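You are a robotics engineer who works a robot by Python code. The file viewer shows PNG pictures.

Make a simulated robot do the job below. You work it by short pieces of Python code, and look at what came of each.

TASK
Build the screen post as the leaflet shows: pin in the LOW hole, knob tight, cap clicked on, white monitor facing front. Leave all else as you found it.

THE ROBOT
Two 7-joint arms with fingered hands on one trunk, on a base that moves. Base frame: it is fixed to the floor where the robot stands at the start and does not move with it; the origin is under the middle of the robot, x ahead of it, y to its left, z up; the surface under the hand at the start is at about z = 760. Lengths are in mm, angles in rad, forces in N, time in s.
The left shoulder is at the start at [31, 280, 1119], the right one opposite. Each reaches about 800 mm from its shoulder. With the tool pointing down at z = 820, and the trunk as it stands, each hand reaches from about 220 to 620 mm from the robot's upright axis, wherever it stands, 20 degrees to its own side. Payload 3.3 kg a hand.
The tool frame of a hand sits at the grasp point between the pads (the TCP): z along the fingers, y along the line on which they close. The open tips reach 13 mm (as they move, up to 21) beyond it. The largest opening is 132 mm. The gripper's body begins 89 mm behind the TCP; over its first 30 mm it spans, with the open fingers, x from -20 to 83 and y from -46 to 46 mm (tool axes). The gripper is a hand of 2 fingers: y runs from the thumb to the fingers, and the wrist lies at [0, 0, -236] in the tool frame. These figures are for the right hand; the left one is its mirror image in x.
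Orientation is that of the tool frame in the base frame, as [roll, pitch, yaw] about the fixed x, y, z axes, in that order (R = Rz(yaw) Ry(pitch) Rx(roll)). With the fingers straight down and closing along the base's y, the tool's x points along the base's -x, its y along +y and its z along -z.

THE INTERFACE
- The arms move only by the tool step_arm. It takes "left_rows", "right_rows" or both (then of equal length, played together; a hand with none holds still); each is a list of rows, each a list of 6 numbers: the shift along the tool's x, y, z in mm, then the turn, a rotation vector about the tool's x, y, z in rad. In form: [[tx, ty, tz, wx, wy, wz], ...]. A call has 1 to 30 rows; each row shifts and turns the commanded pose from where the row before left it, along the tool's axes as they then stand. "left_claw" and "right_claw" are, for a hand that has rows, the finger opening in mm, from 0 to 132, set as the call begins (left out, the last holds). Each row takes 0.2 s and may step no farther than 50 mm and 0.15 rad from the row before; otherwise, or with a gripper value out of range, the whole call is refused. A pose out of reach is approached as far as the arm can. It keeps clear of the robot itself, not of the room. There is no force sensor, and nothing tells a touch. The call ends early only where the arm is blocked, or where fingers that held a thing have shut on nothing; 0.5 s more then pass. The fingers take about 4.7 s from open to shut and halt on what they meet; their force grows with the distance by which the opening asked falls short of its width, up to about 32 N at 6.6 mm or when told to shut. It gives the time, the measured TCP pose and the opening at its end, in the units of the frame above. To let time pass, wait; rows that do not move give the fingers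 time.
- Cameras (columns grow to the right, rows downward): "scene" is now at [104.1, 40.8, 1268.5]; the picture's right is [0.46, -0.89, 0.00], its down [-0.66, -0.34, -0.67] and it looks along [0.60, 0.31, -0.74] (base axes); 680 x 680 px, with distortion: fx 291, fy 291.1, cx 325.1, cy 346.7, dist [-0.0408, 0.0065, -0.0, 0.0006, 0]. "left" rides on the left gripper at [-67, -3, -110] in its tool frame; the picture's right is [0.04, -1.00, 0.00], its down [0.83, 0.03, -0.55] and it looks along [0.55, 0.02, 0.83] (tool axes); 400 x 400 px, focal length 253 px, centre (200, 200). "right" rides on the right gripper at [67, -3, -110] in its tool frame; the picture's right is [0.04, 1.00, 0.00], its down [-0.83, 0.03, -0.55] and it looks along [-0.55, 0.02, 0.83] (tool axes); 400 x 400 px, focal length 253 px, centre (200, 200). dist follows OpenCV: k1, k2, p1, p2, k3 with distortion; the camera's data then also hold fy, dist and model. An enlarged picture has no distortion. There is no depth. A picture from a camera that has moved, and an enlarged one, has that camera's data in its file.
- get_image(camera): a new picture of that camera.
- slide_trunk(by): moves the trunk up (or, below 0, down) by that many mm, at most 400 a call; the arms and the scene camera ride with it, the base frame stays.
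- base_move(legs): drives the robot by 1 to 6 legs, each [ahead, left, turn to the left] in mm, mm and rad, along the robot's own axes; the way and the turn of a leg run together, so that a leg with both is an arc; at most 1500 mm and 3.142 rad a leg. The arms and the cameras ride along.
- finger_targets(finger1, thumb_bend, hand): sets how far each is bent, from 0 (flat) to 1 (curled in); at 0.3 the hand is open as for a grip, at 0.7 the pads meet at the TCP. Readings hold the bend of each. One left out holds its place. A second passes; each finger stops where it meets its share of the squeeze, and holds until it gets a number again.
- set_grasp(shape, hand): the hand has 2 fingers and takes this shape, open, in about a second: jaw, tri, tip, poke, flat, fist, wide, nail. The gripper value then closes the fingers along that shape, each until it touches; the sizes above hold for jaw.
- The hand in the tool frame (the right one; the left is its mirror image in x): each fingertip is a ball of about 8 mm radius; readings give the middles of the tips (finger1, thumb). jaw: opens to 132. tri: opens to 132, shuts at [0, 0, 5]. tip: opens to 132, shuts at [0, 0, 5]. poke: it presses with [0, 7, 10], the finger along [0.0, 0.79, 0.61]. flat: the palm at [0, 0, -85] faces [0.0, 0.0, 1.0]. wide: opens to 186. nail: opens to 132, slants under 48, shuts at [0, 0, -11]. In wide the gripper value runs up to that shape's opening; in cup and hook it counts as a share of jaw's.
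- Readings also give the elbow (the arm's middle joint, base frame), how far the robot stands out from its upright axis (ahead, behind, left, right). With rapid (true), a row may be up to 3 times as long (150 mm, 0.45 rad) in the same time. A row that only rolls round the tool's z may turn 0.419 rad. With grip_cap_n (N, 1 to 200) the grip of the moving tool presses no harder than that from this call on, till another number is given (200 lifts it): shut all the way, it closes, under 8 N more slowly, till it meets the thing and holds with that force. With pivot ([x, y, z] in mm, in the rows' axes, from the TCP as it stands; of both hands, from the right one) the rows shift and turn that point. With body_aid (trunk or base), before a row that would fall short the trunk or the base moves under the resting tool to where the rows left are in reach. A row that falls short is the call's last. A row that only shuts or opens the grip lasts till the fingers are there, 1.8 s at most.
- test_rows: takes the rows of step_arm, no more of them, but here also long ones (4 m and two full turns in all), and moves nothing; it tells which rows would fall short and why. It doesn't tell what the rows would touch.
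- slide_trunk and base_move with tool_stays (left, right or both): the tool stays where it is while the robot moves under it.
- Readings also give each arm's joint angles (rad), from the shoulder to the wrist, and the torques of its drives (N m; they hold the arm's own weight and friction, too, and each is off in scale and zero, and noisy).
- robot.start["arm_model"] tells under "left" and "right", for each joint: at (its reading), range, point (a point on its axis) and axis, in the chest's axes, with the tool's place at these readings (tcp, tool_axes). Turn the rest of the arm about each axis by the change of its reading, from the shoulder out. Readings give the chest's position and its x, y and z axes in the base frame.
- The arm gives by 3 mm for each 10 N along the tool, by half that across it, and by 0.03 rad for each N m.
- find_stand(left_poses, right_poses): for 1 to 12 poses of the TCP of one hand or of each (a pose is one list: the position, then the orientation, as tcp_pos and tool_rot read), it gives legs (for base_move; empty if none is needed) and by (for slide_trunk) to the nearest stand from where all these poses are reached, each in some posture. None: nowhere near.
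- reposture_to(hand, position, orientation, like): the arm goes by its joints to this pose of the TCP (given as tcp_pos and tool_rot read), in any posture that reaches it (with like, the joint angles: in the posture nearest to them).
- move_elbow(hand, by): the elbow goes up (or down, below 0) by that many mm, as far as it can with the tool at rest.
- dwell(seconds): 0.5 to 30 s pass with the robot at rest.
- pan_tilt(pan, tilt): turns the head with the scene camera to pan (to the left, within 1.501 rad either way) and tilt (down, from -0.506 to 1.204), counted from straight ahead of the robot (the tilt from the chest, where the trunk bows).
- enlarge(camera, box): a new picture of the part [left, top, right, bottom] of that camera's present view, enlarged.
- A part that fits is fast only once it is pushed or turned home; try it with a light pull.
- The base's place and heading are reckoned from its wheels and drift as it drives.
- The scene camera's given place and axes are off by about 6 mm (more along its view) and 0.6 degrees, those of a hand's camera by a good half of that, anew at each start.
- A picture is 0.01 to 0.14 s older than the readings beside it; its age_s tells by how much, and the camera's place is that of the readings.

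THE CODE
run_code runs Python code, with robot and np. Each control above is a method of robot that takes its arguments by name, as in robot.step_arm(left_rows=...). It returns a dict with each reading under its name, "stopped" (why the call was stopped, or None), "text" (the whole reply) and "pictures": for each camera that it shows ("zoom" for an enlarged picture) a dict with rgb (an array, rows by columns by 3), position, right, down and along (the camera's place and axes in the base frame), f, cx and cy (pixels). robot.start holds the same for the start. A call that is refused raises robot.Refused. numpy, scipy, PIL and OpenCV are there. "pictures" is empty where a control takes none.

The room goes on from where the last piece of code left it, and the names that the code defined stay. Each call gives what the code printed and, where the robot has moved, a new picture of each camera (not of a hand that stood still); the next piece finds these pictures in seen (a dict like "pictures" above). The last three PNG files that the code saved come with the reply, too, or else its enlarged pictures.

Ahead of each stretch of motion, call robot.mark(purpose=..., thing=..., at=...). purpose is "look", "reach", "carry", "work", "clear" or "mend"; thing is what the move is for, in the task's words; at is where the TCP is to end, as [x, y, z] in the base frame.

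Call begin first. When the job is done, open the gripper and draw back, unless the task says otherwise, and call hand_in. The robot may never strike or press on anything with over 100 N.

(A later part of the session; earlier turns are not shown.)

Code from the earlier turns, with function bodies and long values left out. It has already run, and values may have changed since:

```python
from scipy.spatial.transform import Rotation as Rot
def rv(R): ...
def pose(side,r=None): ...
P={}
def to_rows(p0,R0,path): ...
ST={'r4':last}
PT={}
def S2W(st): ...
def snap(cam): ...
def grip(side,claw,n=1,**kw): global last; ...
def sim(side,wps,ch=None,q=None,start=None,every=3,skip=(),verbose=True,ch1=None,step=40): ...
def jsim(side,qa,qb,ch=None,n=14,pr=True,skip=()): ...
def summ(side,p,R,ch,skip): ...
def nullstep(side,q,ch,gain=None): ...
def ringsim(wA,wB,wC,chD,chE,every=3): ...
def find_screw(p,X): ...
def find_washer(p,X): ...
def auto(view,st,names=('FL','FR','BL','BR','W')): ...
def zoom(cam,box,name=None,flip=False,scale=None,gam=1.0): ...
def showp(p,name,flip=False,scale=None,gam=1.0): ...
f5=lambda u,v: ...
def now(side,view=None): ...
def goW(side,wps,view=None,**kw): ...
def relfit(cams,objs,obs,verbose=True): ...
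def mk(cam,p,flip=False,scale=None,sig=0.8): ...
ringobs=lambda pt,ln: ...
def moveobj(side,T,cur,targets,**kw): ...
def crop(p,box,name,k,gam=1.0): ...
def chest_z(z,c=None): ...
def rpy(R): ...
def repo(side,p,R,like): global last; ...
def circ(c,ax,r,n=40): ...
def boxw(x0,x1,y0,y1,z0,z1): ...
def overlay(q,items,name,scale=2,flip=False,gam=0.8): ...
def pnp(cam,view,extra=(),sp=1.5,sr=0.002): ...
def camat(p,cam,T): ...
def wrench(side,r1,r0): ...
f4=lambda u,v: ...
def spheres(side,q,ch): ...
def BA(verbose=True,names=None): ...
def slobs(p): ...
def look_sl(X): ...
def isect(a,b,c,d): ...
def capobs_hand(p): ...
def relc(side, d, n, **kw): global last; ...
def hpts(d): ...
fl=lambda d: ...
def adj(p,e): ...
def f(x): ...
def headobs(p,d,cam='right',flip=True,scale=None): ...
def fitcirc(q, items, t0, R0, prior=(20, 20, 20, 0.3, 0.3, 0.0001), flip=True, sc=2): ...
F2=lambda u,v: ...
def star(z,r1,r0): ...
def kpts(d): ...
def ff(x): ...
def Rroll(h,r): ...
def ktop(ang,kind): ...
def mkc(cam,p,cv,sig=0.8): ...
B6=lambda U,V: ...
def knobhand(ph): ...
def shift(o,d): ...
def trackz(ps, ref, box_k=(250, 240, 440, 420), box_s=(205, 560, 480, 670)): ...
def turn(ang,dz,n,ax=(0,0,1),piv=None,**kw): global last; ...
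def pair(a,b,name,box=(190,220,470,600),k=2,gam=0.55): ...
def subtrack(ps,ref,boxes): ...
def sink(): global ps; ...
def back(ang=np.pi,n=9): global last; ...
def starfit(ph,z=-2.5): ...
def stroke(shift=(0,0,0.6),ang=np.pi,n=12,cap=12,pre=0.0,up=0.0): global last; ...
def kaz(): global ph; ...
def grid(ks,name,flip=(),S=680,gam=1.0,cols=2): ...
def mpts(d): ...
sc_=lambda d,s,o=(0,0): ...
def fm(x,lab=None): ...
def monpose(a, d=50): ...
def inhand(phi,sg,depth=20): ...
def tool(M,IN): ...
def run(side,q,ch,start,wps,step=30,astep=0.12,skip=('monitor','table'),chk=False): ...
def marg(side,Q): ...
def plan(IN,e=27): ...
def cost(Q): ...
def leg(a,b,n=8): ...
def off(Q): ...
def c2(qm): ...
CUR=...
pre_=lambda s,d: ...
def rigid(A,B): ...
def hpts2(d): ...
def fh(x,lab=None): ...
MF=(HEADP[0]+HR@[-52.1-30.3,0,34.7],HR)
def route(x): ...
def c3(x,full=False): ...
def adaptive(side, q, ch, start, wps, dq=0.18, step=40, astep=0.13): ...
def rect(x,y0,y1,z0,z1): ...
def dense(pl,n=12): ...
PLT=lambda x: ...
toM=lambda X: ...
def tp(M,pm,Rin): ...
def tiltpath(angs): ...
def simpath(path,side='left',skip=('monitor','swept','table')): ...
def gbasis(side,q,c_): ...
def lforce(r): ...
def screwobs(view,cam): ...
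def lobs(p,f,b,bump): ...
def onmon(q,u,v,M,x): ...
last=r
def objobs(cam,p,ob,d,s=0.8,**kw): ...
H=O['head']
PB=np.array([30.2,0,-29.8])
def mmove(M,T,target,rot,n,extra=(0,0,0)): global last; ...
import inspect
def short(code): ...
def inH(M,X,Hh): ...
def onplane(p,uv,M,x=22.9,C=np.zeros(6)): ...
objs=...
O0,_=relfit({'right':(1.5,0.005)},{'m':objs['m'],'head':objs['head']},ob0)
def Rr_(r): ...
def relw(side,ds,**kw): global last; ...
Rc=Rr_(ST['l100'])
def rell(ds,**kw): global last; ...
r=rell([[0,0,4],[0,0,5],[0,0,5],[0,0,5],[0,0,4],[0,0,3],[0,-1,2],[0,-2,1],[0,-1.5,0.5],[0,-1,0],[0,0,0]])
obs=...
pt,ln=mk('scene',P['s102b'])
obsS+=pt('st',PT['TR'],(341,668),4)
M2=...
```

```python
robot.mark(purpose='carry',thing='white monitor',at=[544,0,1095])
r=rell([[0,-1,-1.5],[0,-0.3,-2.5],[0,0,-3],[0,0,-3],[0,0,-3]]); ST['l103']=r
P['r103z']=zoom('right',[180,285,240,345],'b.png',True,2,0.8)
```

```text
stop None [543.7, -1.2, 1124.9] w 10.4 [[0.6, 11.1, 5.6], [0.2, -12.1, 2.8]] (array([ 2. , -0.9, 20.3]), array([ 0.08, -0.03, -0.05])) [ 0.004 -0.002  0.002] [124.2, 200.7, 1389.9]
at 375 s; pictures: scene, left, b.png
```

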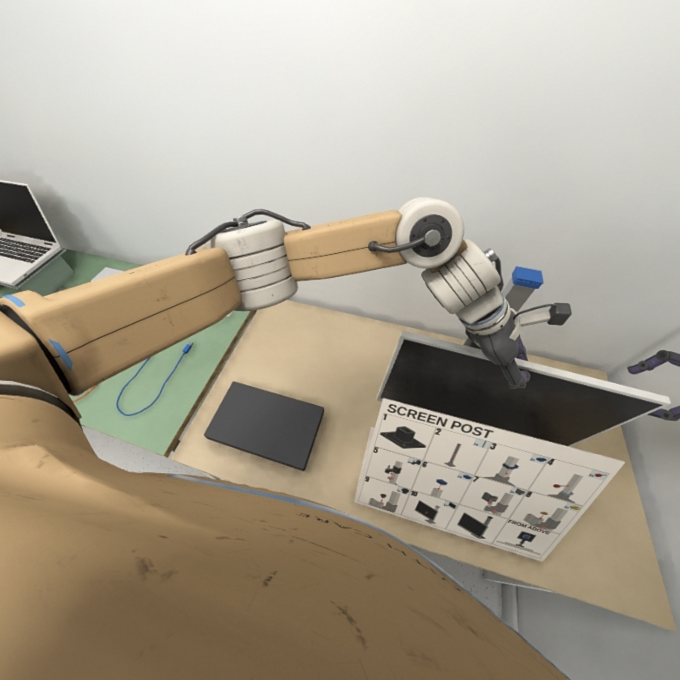

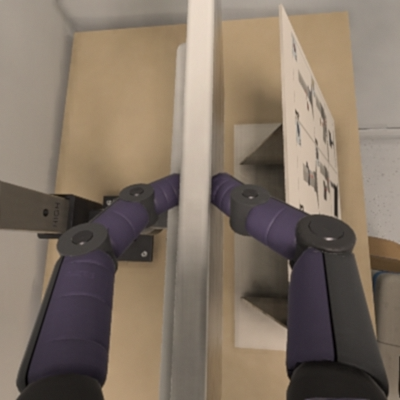

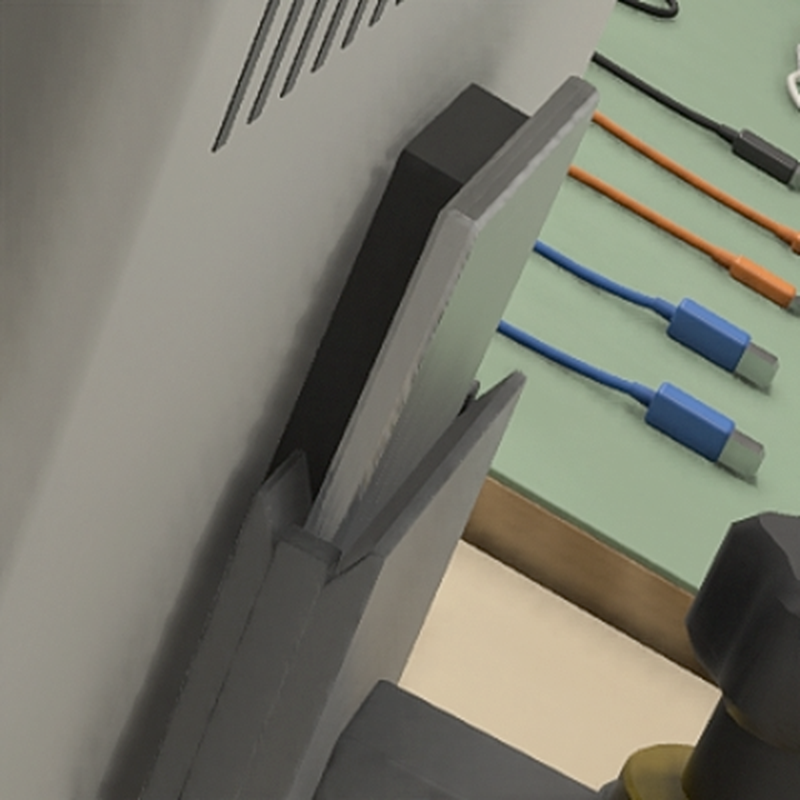

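```python
r=rell([[0,0.2,-3]]*6+[[0,0.2,-3],[0,0.2,-3],[0,0,-3],[0,0,-2]]); ST['l104']=r
P['r104z']=zoom('right',[180,260,250,330],'b.png',True,2,0.8)
```

```text
stop None [542.2, 0.1, 1097.9] w 10.4 [[0.6, 11.1, 5.6], [0.2, -12.1, 2.8]] (array([ 2.8, -0.4, 18.2]), array([ 0.04,  0.  , -0.08])) [ 0.001 -0.002  0.002] [123.7, 200.9, 1389.9]
at 377 s; pictures: scene, left, b.png
```

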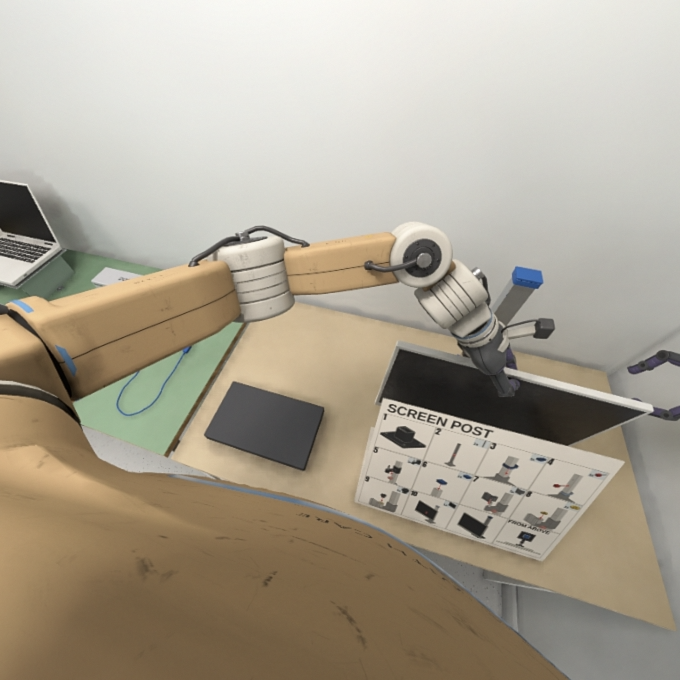

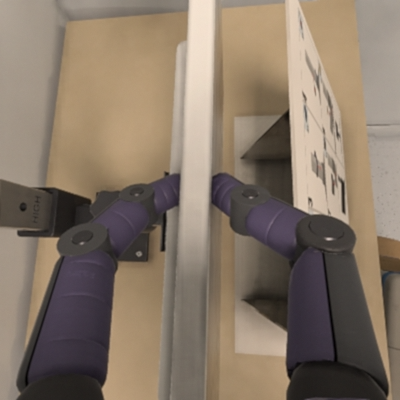

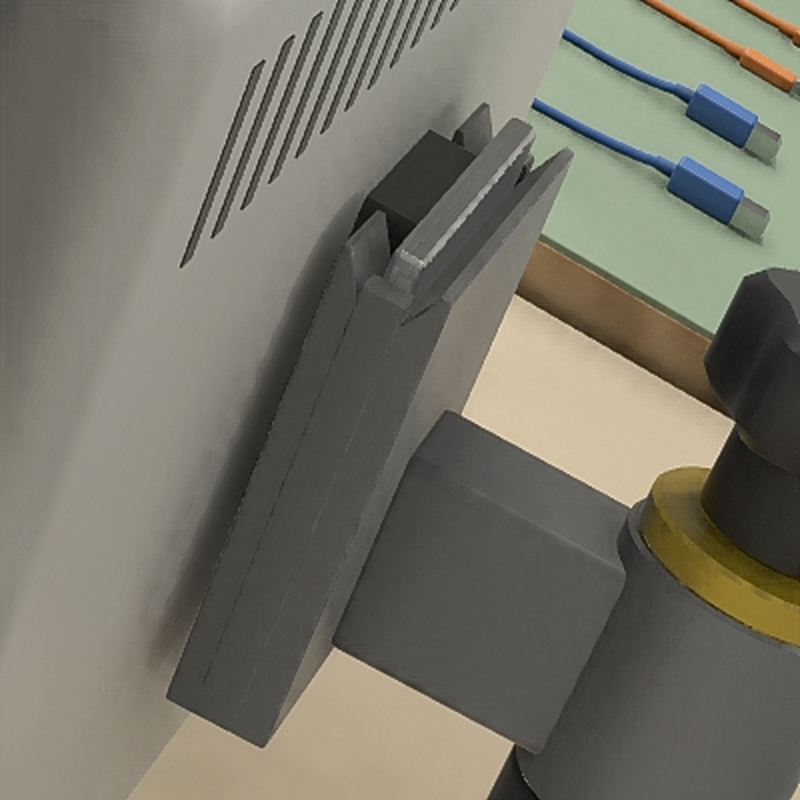

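```python
robot.mark(purpose='work',thing='white monitor',at=[543,0,1093])
r=rell([[0.3,0.6,-3]]*5); ST['l105']=r
P['r105z']=zoom('right',[180,260,250,330],'b.png',True,2,0.8)
```

```text
stop None [539.9, 2.0, 1093.6] w 10.8 [[0.6, 11.1, 5.6], [-0.1, -12.8, 2.9]] (array([ 7.9,  1.4, -3.5]), array([ 0.2 , -0.12,  0.03])) [-0.015 -0.004 -0.005] [118.8, 203.3, 1389.9]
at 379 s; pictures: scene, left, b.png
```

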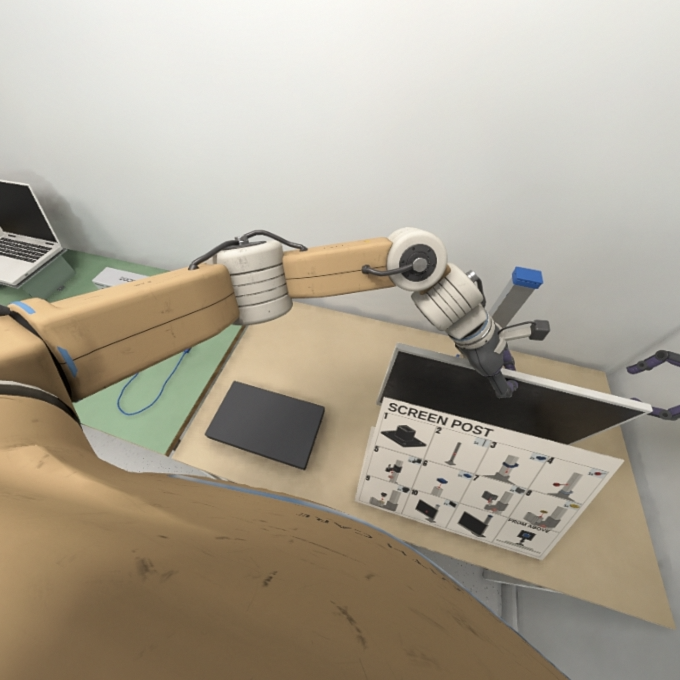

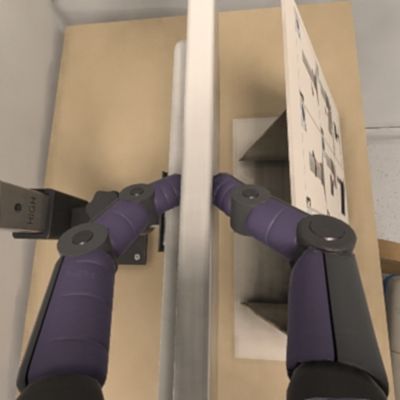

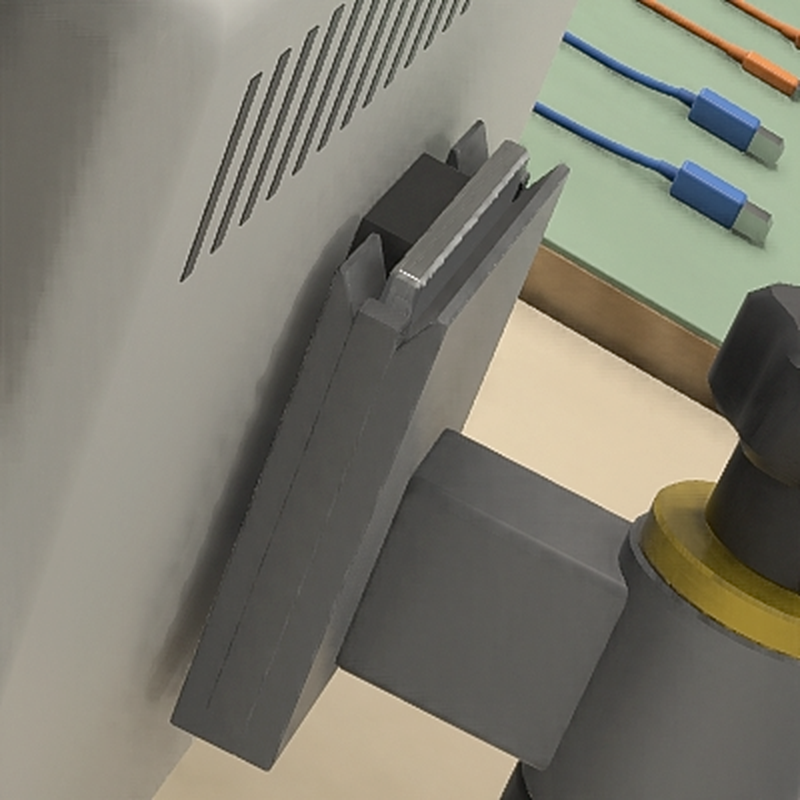

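```python
P['r105zz']=zoom('right',[198,296,230,328],'a.png',True,2,0.7)
P['l105z']=zoom('left',[110,150,220,280],'b.png',False,2,0.6)
P['s105']=zoom('scene',[390,465,560,575],'c.png',gam=0.9)
```

```text
at 379 s; pictures: a.png, b.png, c.png
```

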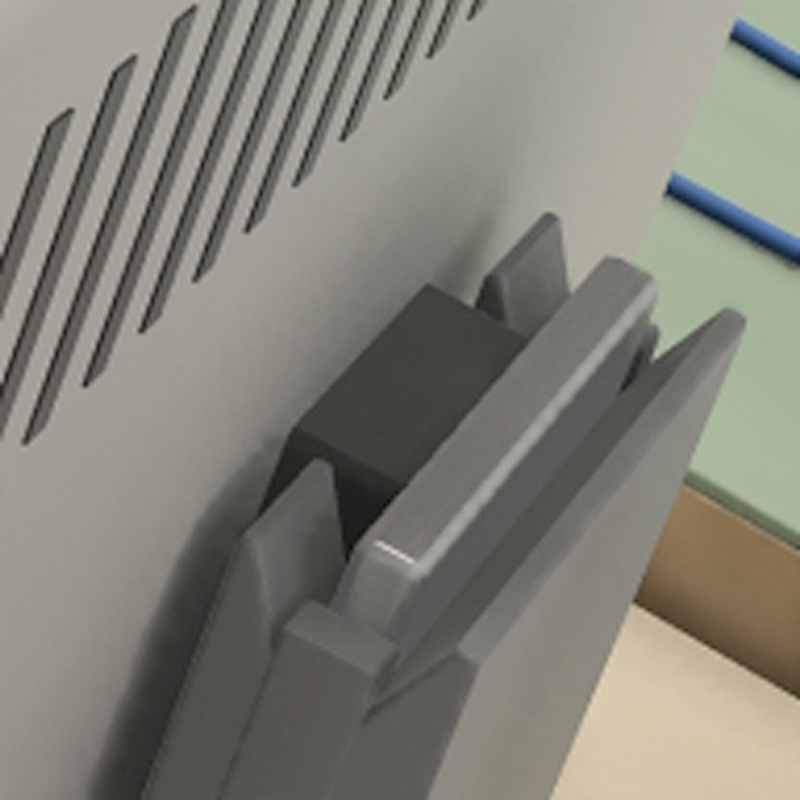

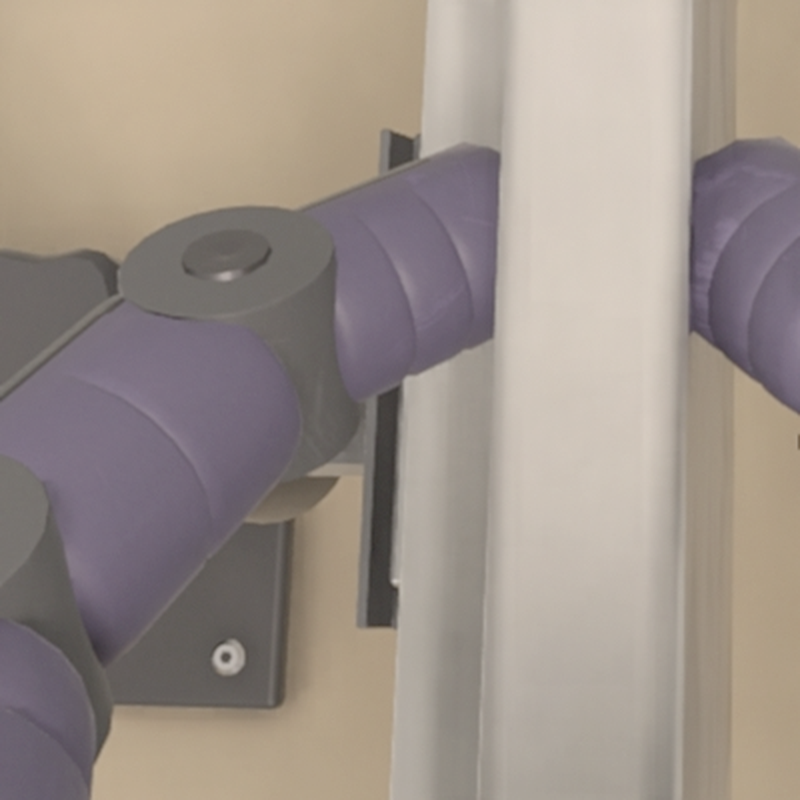

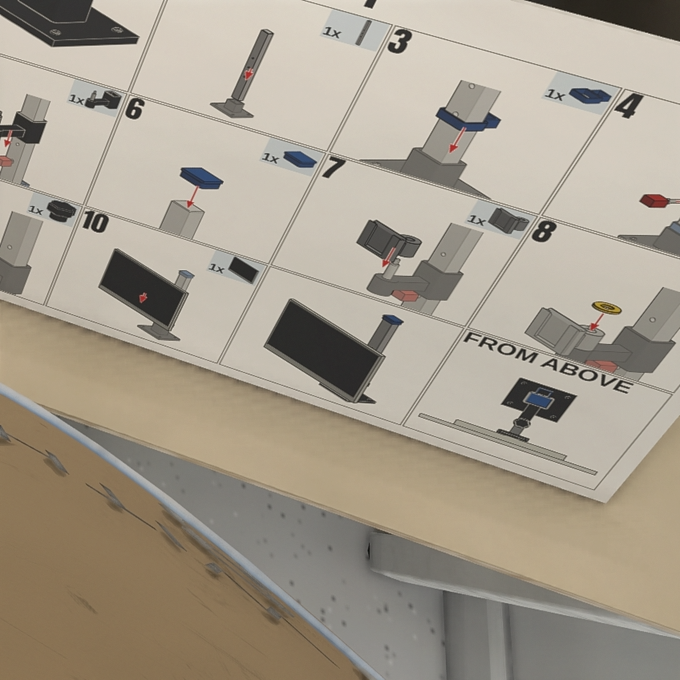

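```python
obs=[]
obs+=objobs('right',P['r105zz'],'m',{'pt-':(422,574),'pti-':(360,541),'pt+':(659,278)},4,flip=True)
obs+=objobs('right',P['r105z'],'m',{'v0-':(184,281),'v1-':(256,74)},2,flip=True)
obs+=objobs('right',P['r105zz'],'head',{'bt-':(474,660),'bt+':(747,315),'ft-':(244,537),'lt-':(320,457),'ft+':(552,210),'lt+':(490,274)},4,flip=True)
obs+=objobs('right',P['r105z'],'head',{'bb-':(270,770),'fb-':(170,721)},2,flip=True)
obs+=objobs('left',P['l105z'],'head',{'bt-':(382,129),'bt+':(358,627)},2)+objobs('left',P['l105z'],'m',{'pt+':(391,585)},2)
O,T=relfit({'right':(2,0.008),'left':(2,.006)},{'m':(np.array(MF[0] if isinstance(MF,tuple) else MF,float),H[1],[8,8,8,.03,.03,.03]),'head':(H[0],H[1],[1,1,1,.015,.015,.02])},obs)
M3=O['m']; Hh=O['head']; print('tip',inH(M3,PB,Hh),'top',inH(M3,[30.2,0,25],Hh),'rel rot',rv(Hh[1].T@M3[1]).round(3))
t,R=now('left'); print(t,R.round(2)); print(now('right')[0],now('right')[1].round(2))
print(r['left_joint angles'],r['right_joint angles'],r['left_elbow'],r['right_elbow'])
```

```text
big res [] rms 0.61
 cam right [-0.175  0.731  0.186  0.001  0.004  0.004]
 cam left [-0.361 -0.434  1.174 -0.001  0.    -0.001]
 obj m [549.9   -4.21 979.31] rot [ 0.011 -0.054  0.02 ] sd [1.085 1.184 1.244 0.006 0.019 0.007]
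 obj head [632.92  -2.75 947.25] rot [-0.002 -0.036  0.023] sd [0.898 0.892 0.932 0.006 0.008 0.006]
tip [-51.1   0.6   5.8] top [-52.1  -0.1  60.6] rel rot [ 0.013 -0.018 -0.003]
[ 541.361   -1.022 1093.306] [[ 0.01  0.99  0.12]
 [ 0.72  0.07 -0.7 ]
 [-0.7   0.09 -0.71]]
[ 638.586 -264.391 1042.148] [[ 0.29 -0.88  0.37]
 [-0.93 -0.17  0.32]
 [-0.22 -0.44 -0.87]]
(side, wps, claw=None, step=40, astep=0.12, quiet=False, frm=None, **kw)
[1.182, -0.066, -1.239, 1.161, -0.909, -0.295, 2.597] [1.59, 0.646, -2.295, 0.754, -0.476, 0.728, -1.363] [432.0, 403.1, 1291.8] [327.3, -262.4, 1377.2]
at 379 s; pictures: none, as the robot has not moved
```

```python
robot.mark(purpose='clear',thing='white monitor',at=[490,130,1215])
r=grip('left',48); ST['l106']=r; print(r['left_tcp_pos'],lforce(r))
P['r106z']=zoom('right',[180,260,250,330],'b.png',True,2,0.8)
tl,Rl=now('left'); tr,Rrr=now('right')
u=np.linspace(0,1,13)[1:]; s_=3*u**2-2*u**3
def bez(p0,p1,p2,s): return (1-s)**2*p0+2*s*(1-s)*p1+s*s*p2
pl=[(bez(tl,tl+[0,70,90],tl+[-50,135,120],x),Rl) for x in s_]
pr=[(tr+np.array([-15,-50,55])*x,Rrr) for x in s_]
rowsL=to_rows(tl,Rl,pl); rowsR=to_rows(tr,Rrr,pr)
print([ (p_[0]-tl).round(0).tolist() for p_ in pl])
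print(robot.test_rows(left_rows=rowsL,right_rows=rowsR)['text'])
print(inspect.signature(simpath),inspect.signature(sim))
```

```text
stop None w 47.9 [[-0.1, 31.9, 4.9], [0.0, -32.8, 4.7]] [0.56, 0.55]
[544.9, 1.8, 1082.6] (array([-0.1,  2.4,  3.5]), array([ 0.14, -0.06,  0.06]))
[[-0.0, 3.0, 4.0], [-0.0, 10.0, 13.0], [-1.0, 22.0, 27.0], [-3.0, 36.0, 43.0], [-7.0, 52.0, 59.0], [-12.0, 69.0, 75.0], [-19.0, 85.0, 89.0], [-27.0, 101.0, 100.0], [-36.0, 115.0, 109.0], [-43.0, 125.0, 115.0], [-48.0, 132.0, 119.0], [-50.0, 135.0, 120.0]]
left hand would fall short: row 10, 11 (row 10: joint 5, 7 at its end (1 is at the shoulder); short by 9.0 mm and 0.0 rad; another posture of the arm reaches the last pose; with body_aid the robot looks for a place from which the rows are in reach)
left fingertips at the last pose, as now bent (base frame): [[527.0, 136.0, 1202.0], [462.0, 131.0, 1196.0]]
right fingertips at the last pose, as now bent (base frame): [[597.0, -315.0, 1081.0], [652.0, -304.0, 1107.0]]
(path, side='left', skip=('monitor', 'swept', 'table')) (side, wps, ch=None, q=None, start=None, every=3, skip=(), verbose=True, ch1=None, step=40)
at 380 s; pictures: scene, left, b.png
```

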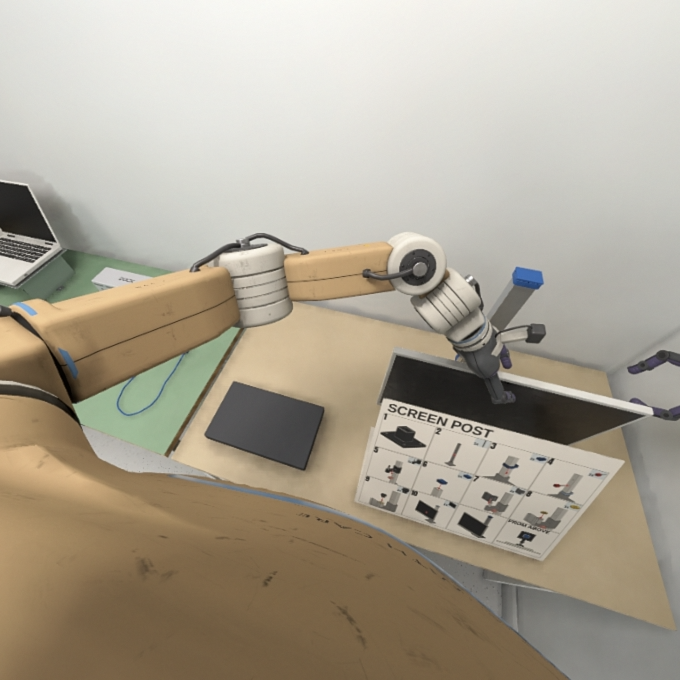

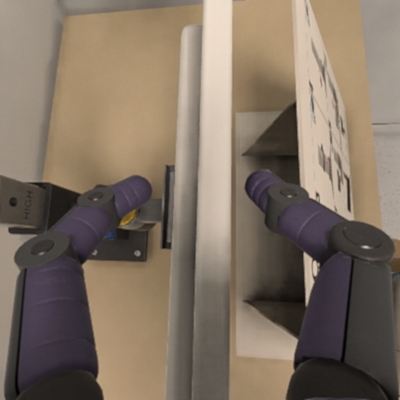

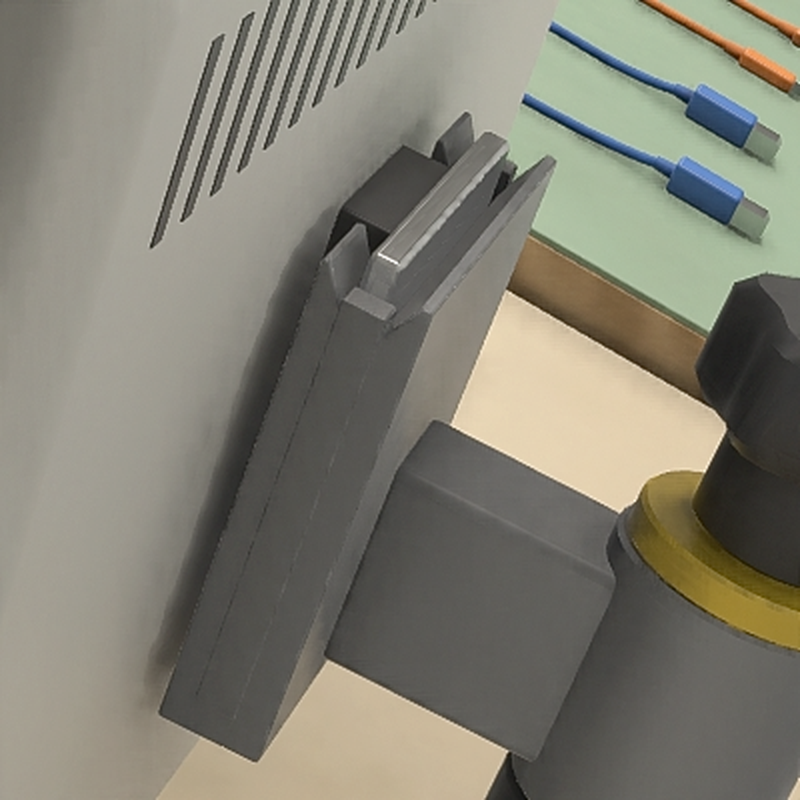

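```python
for end,rz,ry in [([-30,115,125],-0.3,0),([-30,115,125],0.3,0),([-20,100,125],0,0),([-30,115,125],-0.25,0.15),([-30,115,125],-0.25,-0.15)]:
    pl=[(bez(tl,tl+[0,70,90],tl+end,x),Rl@Rot.from_rotvec(np.array([0,ry,rz])*max(0,(x-0.35)/0.65)).as_matrix()) for x in s_]
    rowsL=to_rows(tl,Rl,pl); print(end,rz,ry,pl[-1][1][:,2].round(2)); print(robot.test_rows(left_rows=rowsL,right_rows=rowsR)['text'].split('\n')[0])
    try: print(simpath(pl))
    except Exception as e: print('err',e)
```

```text
[-30, 115, 125] -0.3 0 [ 0.12 -0.69 -0.72]
left hand would fall short: row 9, 10, 11 (row 9: joint 5, 7 at its end (1 is at the shoulder); short by 17.0 mm and 0.052 rad; another posture of the arm reaches the last pose; with body_aid the robot looks for a place from which the rows are in reach)
FAIL [ 530.371   90.487 1186.683]
steps [0.02 0.05 0.07 0.08 0.08 0.11 0.1  0.24] marg [1.72 0.33 1.31 0.94 0.   1.58 0.  ] (60, 'head', 'fing')
[[ 1.171 -0.072 -1.251  1.143 -0.901 -0.3    2.585]
 [ 1.181 -0.07  -1.246  1.122 -0.906 -0.277  2.574]
 [ 1.19  -0.042 -1.228  1.174 -0.937 -0.287  2.603]
 [ 1.204 -0.003 -1.201  1.246 -0.984 -0.297  2.647]
 [ 1.22   0.042 -1.17   1.327 -1.039 -0.303  2.7  ]
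 [ 1.237  0.086 -1.133  1.409 -1.099 -0.305  2.769]
 [ 1.245  0.124 -1.084  1.486 -1.168 -0.308  2.878]
 [ 1.241  0.151 -1.018  1.554 -1.247 -0.317  2.98 ]
 [ 1.137  0.094 -0.775  1.57  -1.463 -0.429  2.999]]
[-30, 115, 125] 0.3 0 [ 0.12 -0.69 -0.72]
every row is in reach
steps [0.02 0.05 0.07 0.08 0.08 0.08 0.08 0.07 0.06 0.05 0.03 0.01] marg [1.61 0.33 1.31 0.72 0.21 1.7  0.23] (60, 'head', 'fing')
[[ 1.171 -0.072 -1.251  1.143 -0.901 -0.3    2.585]
 [ 1.181 -0.07  -1.246  1.122 -0.906 -0.277  2.574]
 [ 1.19  -0.042 -1.228  1.174 -0.937 -0.287  2.603]
 [ 1.204 -0.003 -1.201  1.246 -0.984 -0.297  2.647]
 [ 1.22   0.042 -1.17   1.327 -1.039 -0.303  2.7  ]
 [ 1.24   0.087 -1.139  1.41  -1.095 -0.301  2.748]
 [ 1.265  0.134 -1.119  1.492 -1.143 -0.289  2.757]
 [ 1.287  0.176 -1.099  1.569 -1.185 -0.273  2.761]
 [ 1.305  0.214 -1.08   1.638 -1.22  -0.257  2.762]
 [ 1.32   0.245 -1.065  1.696 -1.247 -0.242  2.762]
 [ 1.337  0.272 -1.063  1.744 -1.258 -0.226  2.763]
 [ 1.351  0.292 -1.07   1.776 -1.258 -0.213  2.766]
 [ 1.361  0.301 -1.08   1.789 -1.251 -0.205  2.769]]
[-20, 100, 125] 0 0 [ 0.12 -0.69 -0.72]
every row is in reach
steps [0.02 0.05 0.07 0.08 0.07 0.07 0.06 0.05 0.04 0.03 0.02 0.01] marg [1.66 0.33 1.31 0.84 0.14 1.71 0.02] (60, 'head', 'fing')
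[[ 1.171 -0.072 -1.251  1.143 -0.901 -0.3    2.585]
 [ 1.181 -0.07  -1.246  1.122 -0.906 -0.277  2.574]
 [ 1.19  -0.042 -1.228  1.173 -0.937 -0.287  2.603]
 [ 1.205 -0.004 -1.202  1.243 -0.983 -0.296  2.646]
 [ 1.222  0.038 -1.171  1.319 -1.037 -0.301  2.697]
 [ 1.242  0.079 -1.138  1.394 -1.094 -0.3    2.752]
 [ 1.262  0.116 -1.107  1.463 -1.147 -0.293  2.806]
 [ 1.274  0.146 -1.068  1.522 -1.203 -0.288  2.852]
 [ 1.28   0.167 -1.026  1.572 -1.257 -0.286  2.891]
 [ 1.287  0.184 -0.998  1.613 -1.296 -0.28   2.926]
 [ 1.296  0.198 -0.985  1.646 -1.318 -0.271  2.956]
 [ 1.305  0.209 -0.982  1.668 -1.327 -0.262  2.977]
 [ 1.311  0.215 -0.987  1.676 -1.325 -0.256  2.986]]
[-30, 115, 125] -0.25 0.15 [ 0.1  -0.57 -0.81]
left hand would fall short: row 8, 9, 10, 11 (row 8: joint 5, 7 at its end (1 is at the shoulder); short by 9.0 mm and 0.017 rad; another posture of the arm reaches the last pose; with body_aid the robot looks for a place from which the rows are in reach)
FAIL [ 530.371   90.487 1186.683]
steps [0.02 0.05 0.07 0.08 0.08 0.12 0.11 0.16] marg [1.67 0.33 1.31 1.01 0.   1.64 0.  ] (60, 'head', 'fing')
[[ 1.171 -0.072 -1.251  1.143 -0.901 -0.3    2.585]
 [ 1.181 -0.07  -1.246  1.122 -0.906 -0.277  2.574]
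 [ 1.19  -0.042 -1.228  1.174 -0.937 -0.287  2.603]
 [ 1.204 -0.003 -1.201  1.246 -0.984 -0.297  2.647]
 [ 1.22   0.042 -1.17   1.327 -1.039 -0.303  2.7  ]
 [ 1.242  0.082 -1.135  1.404 -1.105 -0.305  2.771]
 [ 1.274  0.1   -1.094  1.457 -1.201 -0.307  2.888]
 [ 1.293  0.107 -1.036  1.498 -1.307 -0.312  2.994]
 [ 1.251  0.07  -0.88   1.469 -1.463 -0.366  2.999]]
[-30, 115, 125] -0.25 -0.15 [ 0.14 -0.78 -0.61]
left hand would fall short: row 10, 11 (row 10: joint 5, 7 at its end (1 is at the shoulder); short by 7.0 mm and 0.017 rad; another posture of the arm reaches the last pose; with body_aid the robot looks for a place from which the rows are in reach)
FAIL [ 521.112  108.697 1203.041]
steps [0.02 0.05 0.07 0.08 0.09 0.1  0.09 0.08 0.21 0.12] marg [1.73 0.33 1.31 0.76 0.   1.58 0.  ] (60, 'head', 'fing')
[[ 1.171 -0.072 -1.251  1.143 -0.901 -0.3    2.585]
 [ 1.181 -0.07  -1.246  1.122 -0.906 -0.277  2.574]
 [ 1.19  -0.042 -1.228  1.174 -0.937 -0.287  2.603]
 [ 1.204 -0.003 -1.201  1.246 -0.984 -0.297  2.647]
 [ 1.22   0.042 -1.17   1.327 -1.039 -0.303  2.7  ]
 [ 1.232  0.09  -1.133  1.414 -1.093 -0.304  2.763]
 [ 1.22   0.149 -1.081  1.513 -1.129 -0.304  2.846]
 [ 1.196  0.197 -1.016  1.604 -1.172 -0.31   2.921]
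 [ 1.163  0.233 -0.946  1.684 -1.217 -0.318  2.988]
 [ 1.052  0.189 -0.736  1.727 -1.384 -0.396  2.999]
 [ 0.988  0.166 -0.621  1.754 -1.463 -0.425  2.999]]
at 380 s; pictures: scene
```

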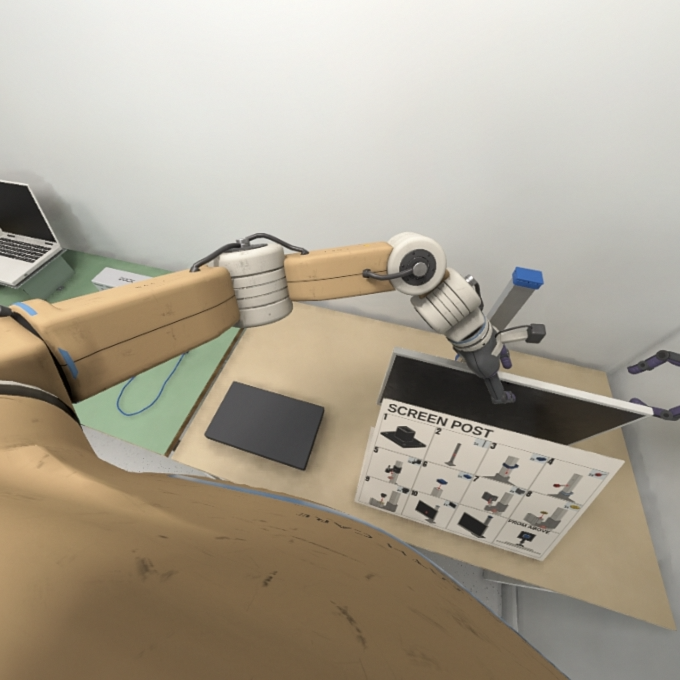

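```python
end=np.array([-30,115,130]); pl=[(bez(tl,tl+[0,70,92],tl+end,x),Rl@Rot.from_rotvec(np.array([0,0,0.3])*max(0,(x-0.35)/0.65)).as_matrix()) for x in s_]
rowsL=to_rows(tl,Rl,pl)
robot.mark(purpose='clear',thing='white monitor',at=[float(v) for v in (tl+end).round()])
r=robot.step_arm(left_rows=rowsL,right_rows=rowsR); last=r; print(r['stopped'],r['left_tcp_pos'],r['right_tcp_pos'],r['left_joint angles'],r['right_joint angles'])
P['r107']=snap('right'); showp(P['r107'],'a.png',True,2,0.8); P['l107']=snap('left'); showp(P['l107'],'b.png',False,2,0.8)
P['s107']=zoom('scene',[350,220,680,550],'c.png',gam=0.85)
```

```text
None [515.2, 117.4, 1212.1] [622.6, -310.5, 1099.1] [1.368, 0.288, -1.059, 1.813, -1.288, -0.22, 2.812] [1.703, 0.705, -2.297, 0.675, -0.668, 0.862, -1.545]
at 384 s; pictures: scene, right, left, a.png, b.png, c.png
```

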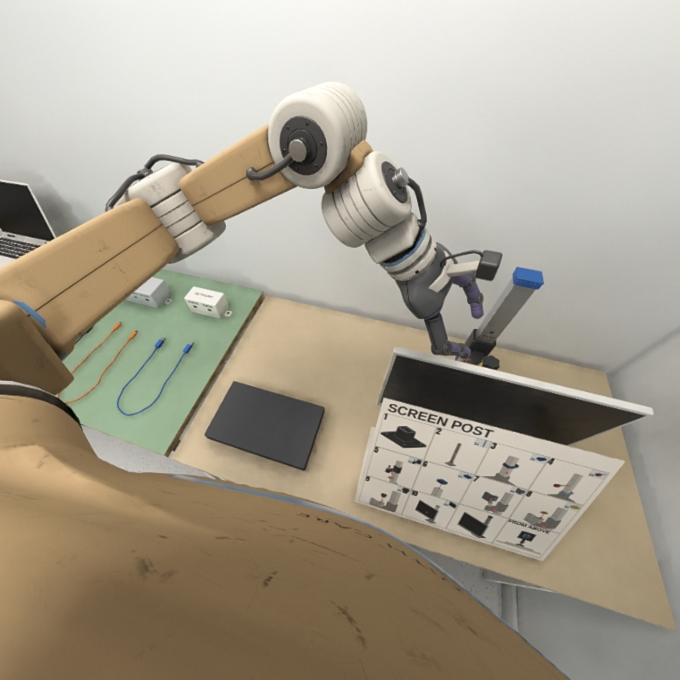

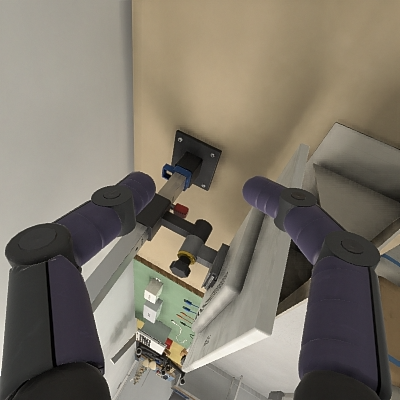

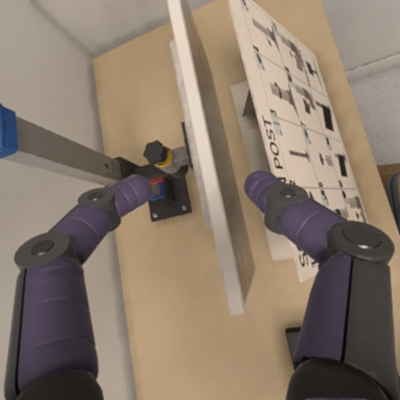

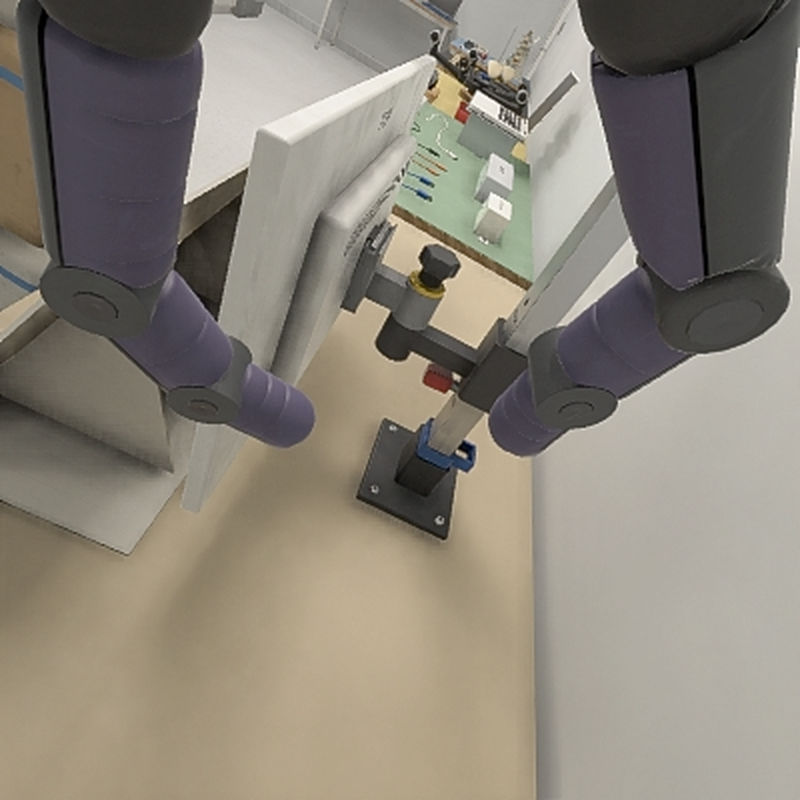

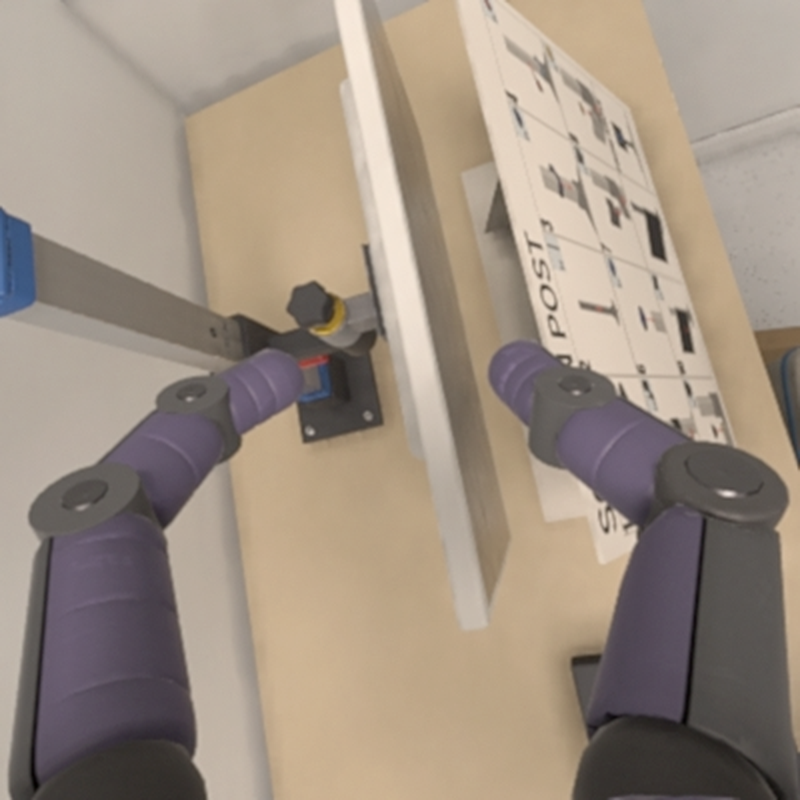

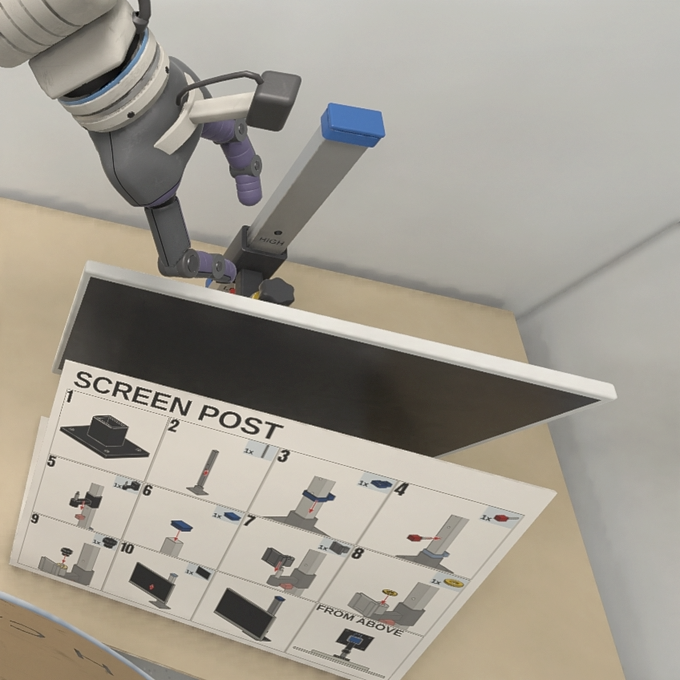

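```python
obs=objobs('scene',P['s107'],'m',{'T+':(87,261),'Tf+':(84,272),'T-':(612,385),'Tf-':(618,399)},1.2)
obs+=objobs('right',P['r107'],'m',{'T-':(292,143),'Tf-':(258,129),'T+':(436,60),'B-':(197,513),'Bf-':(181,507)},1.2,flip=True)
obs+=objobs('left',P['l107'],'m',{'T+':(461,630),'Tf+':(487,627),'Bf+':(511,538)},1.2)
O,T=relfit({'right':(1.5,0.005),'left':(1.5,.005),'scene':(1.5,.004)},{'m':(M3[0],M3[1],[8,8,8,.1,.1,.1])},obs)
P['r107a']=zoom('right',[130,185,235,290],'a.png',True,2,0.7)
P['r107b']=zoom('right',[145,165,205,225],'b.png',True,2,0.7)
P['s107c']=zoom('scene',[470,255,570,355],'c.png',gam=0.8)
```

```text
big res [] rms 0.51
 cam right [-0.463  0.729  0.79   0.001  0.    -0.001]
 cam left [-0.346 -0.115 -0.174  0.002  0.002  0.   ]
 cam scene [ 0.844 -0.602 -0.513  0.    -0.001  0.001]
 obj m [549.57  -4.3  976.88] rot [-0.008 -0.061  0.019] sd [1.578 1.408 2.134 0.005 0.006 0.004]
at 384 s; pictures: a.png, b.png, c.png
```

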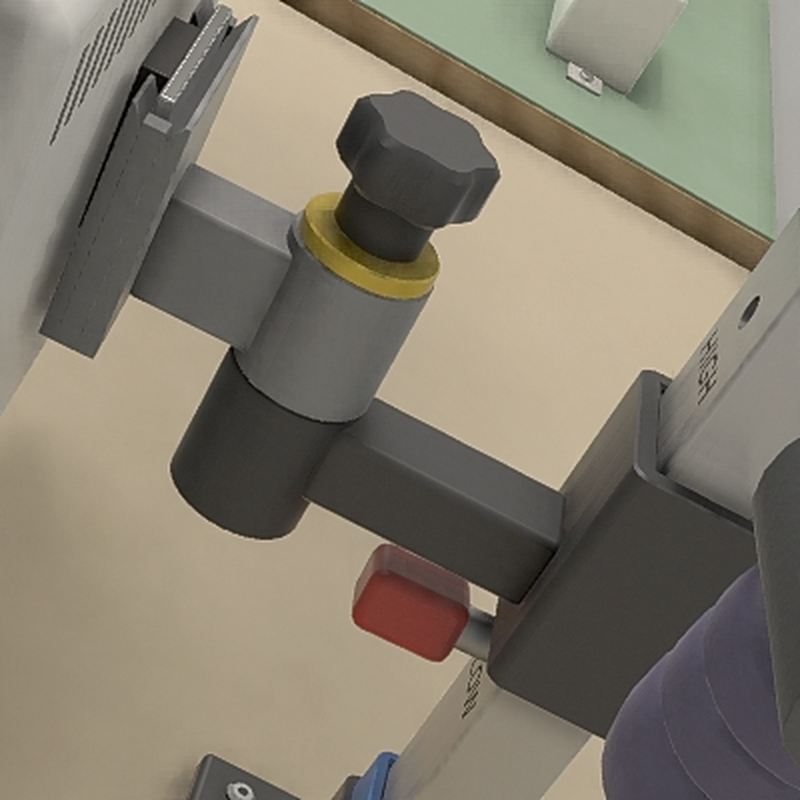

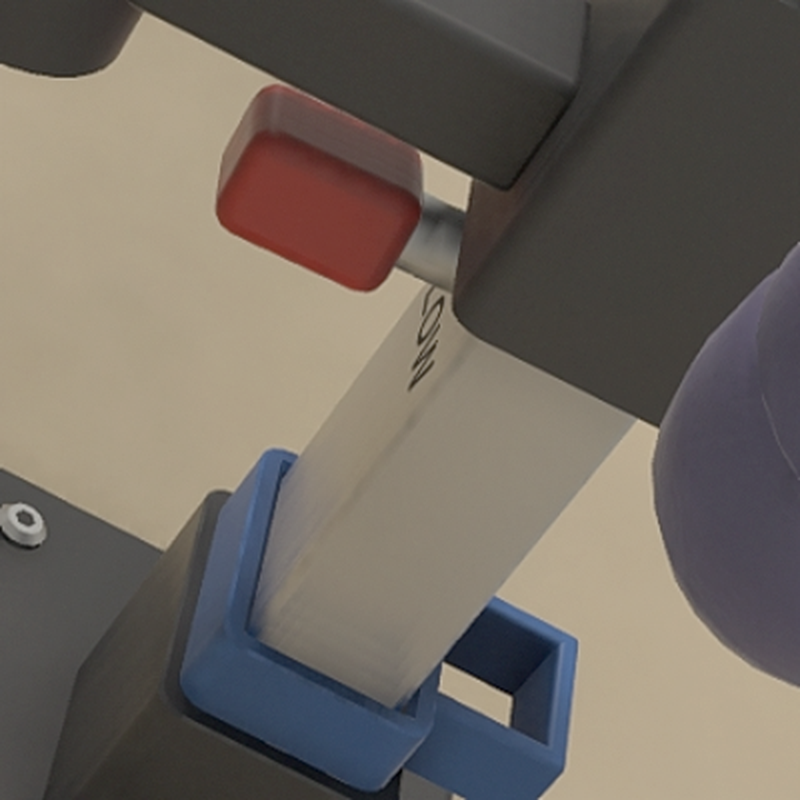

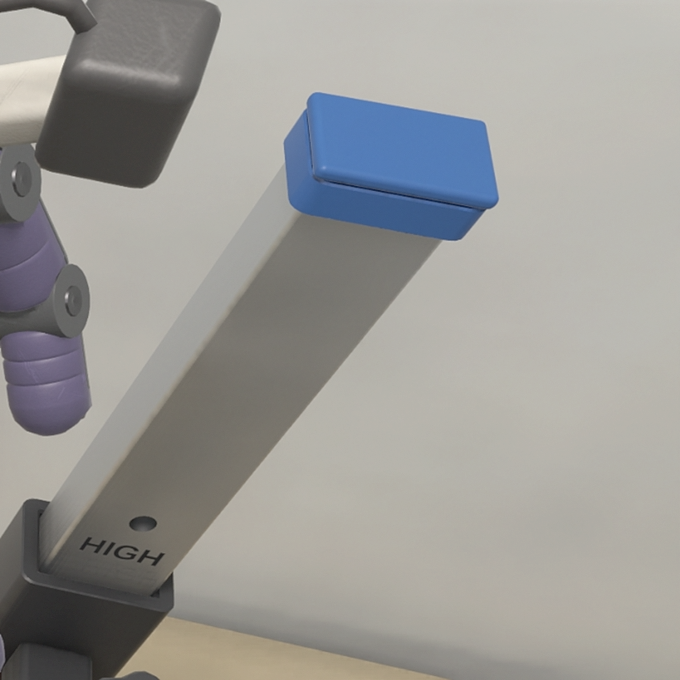

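Request:
hand_in()

```text
Handed in.
```

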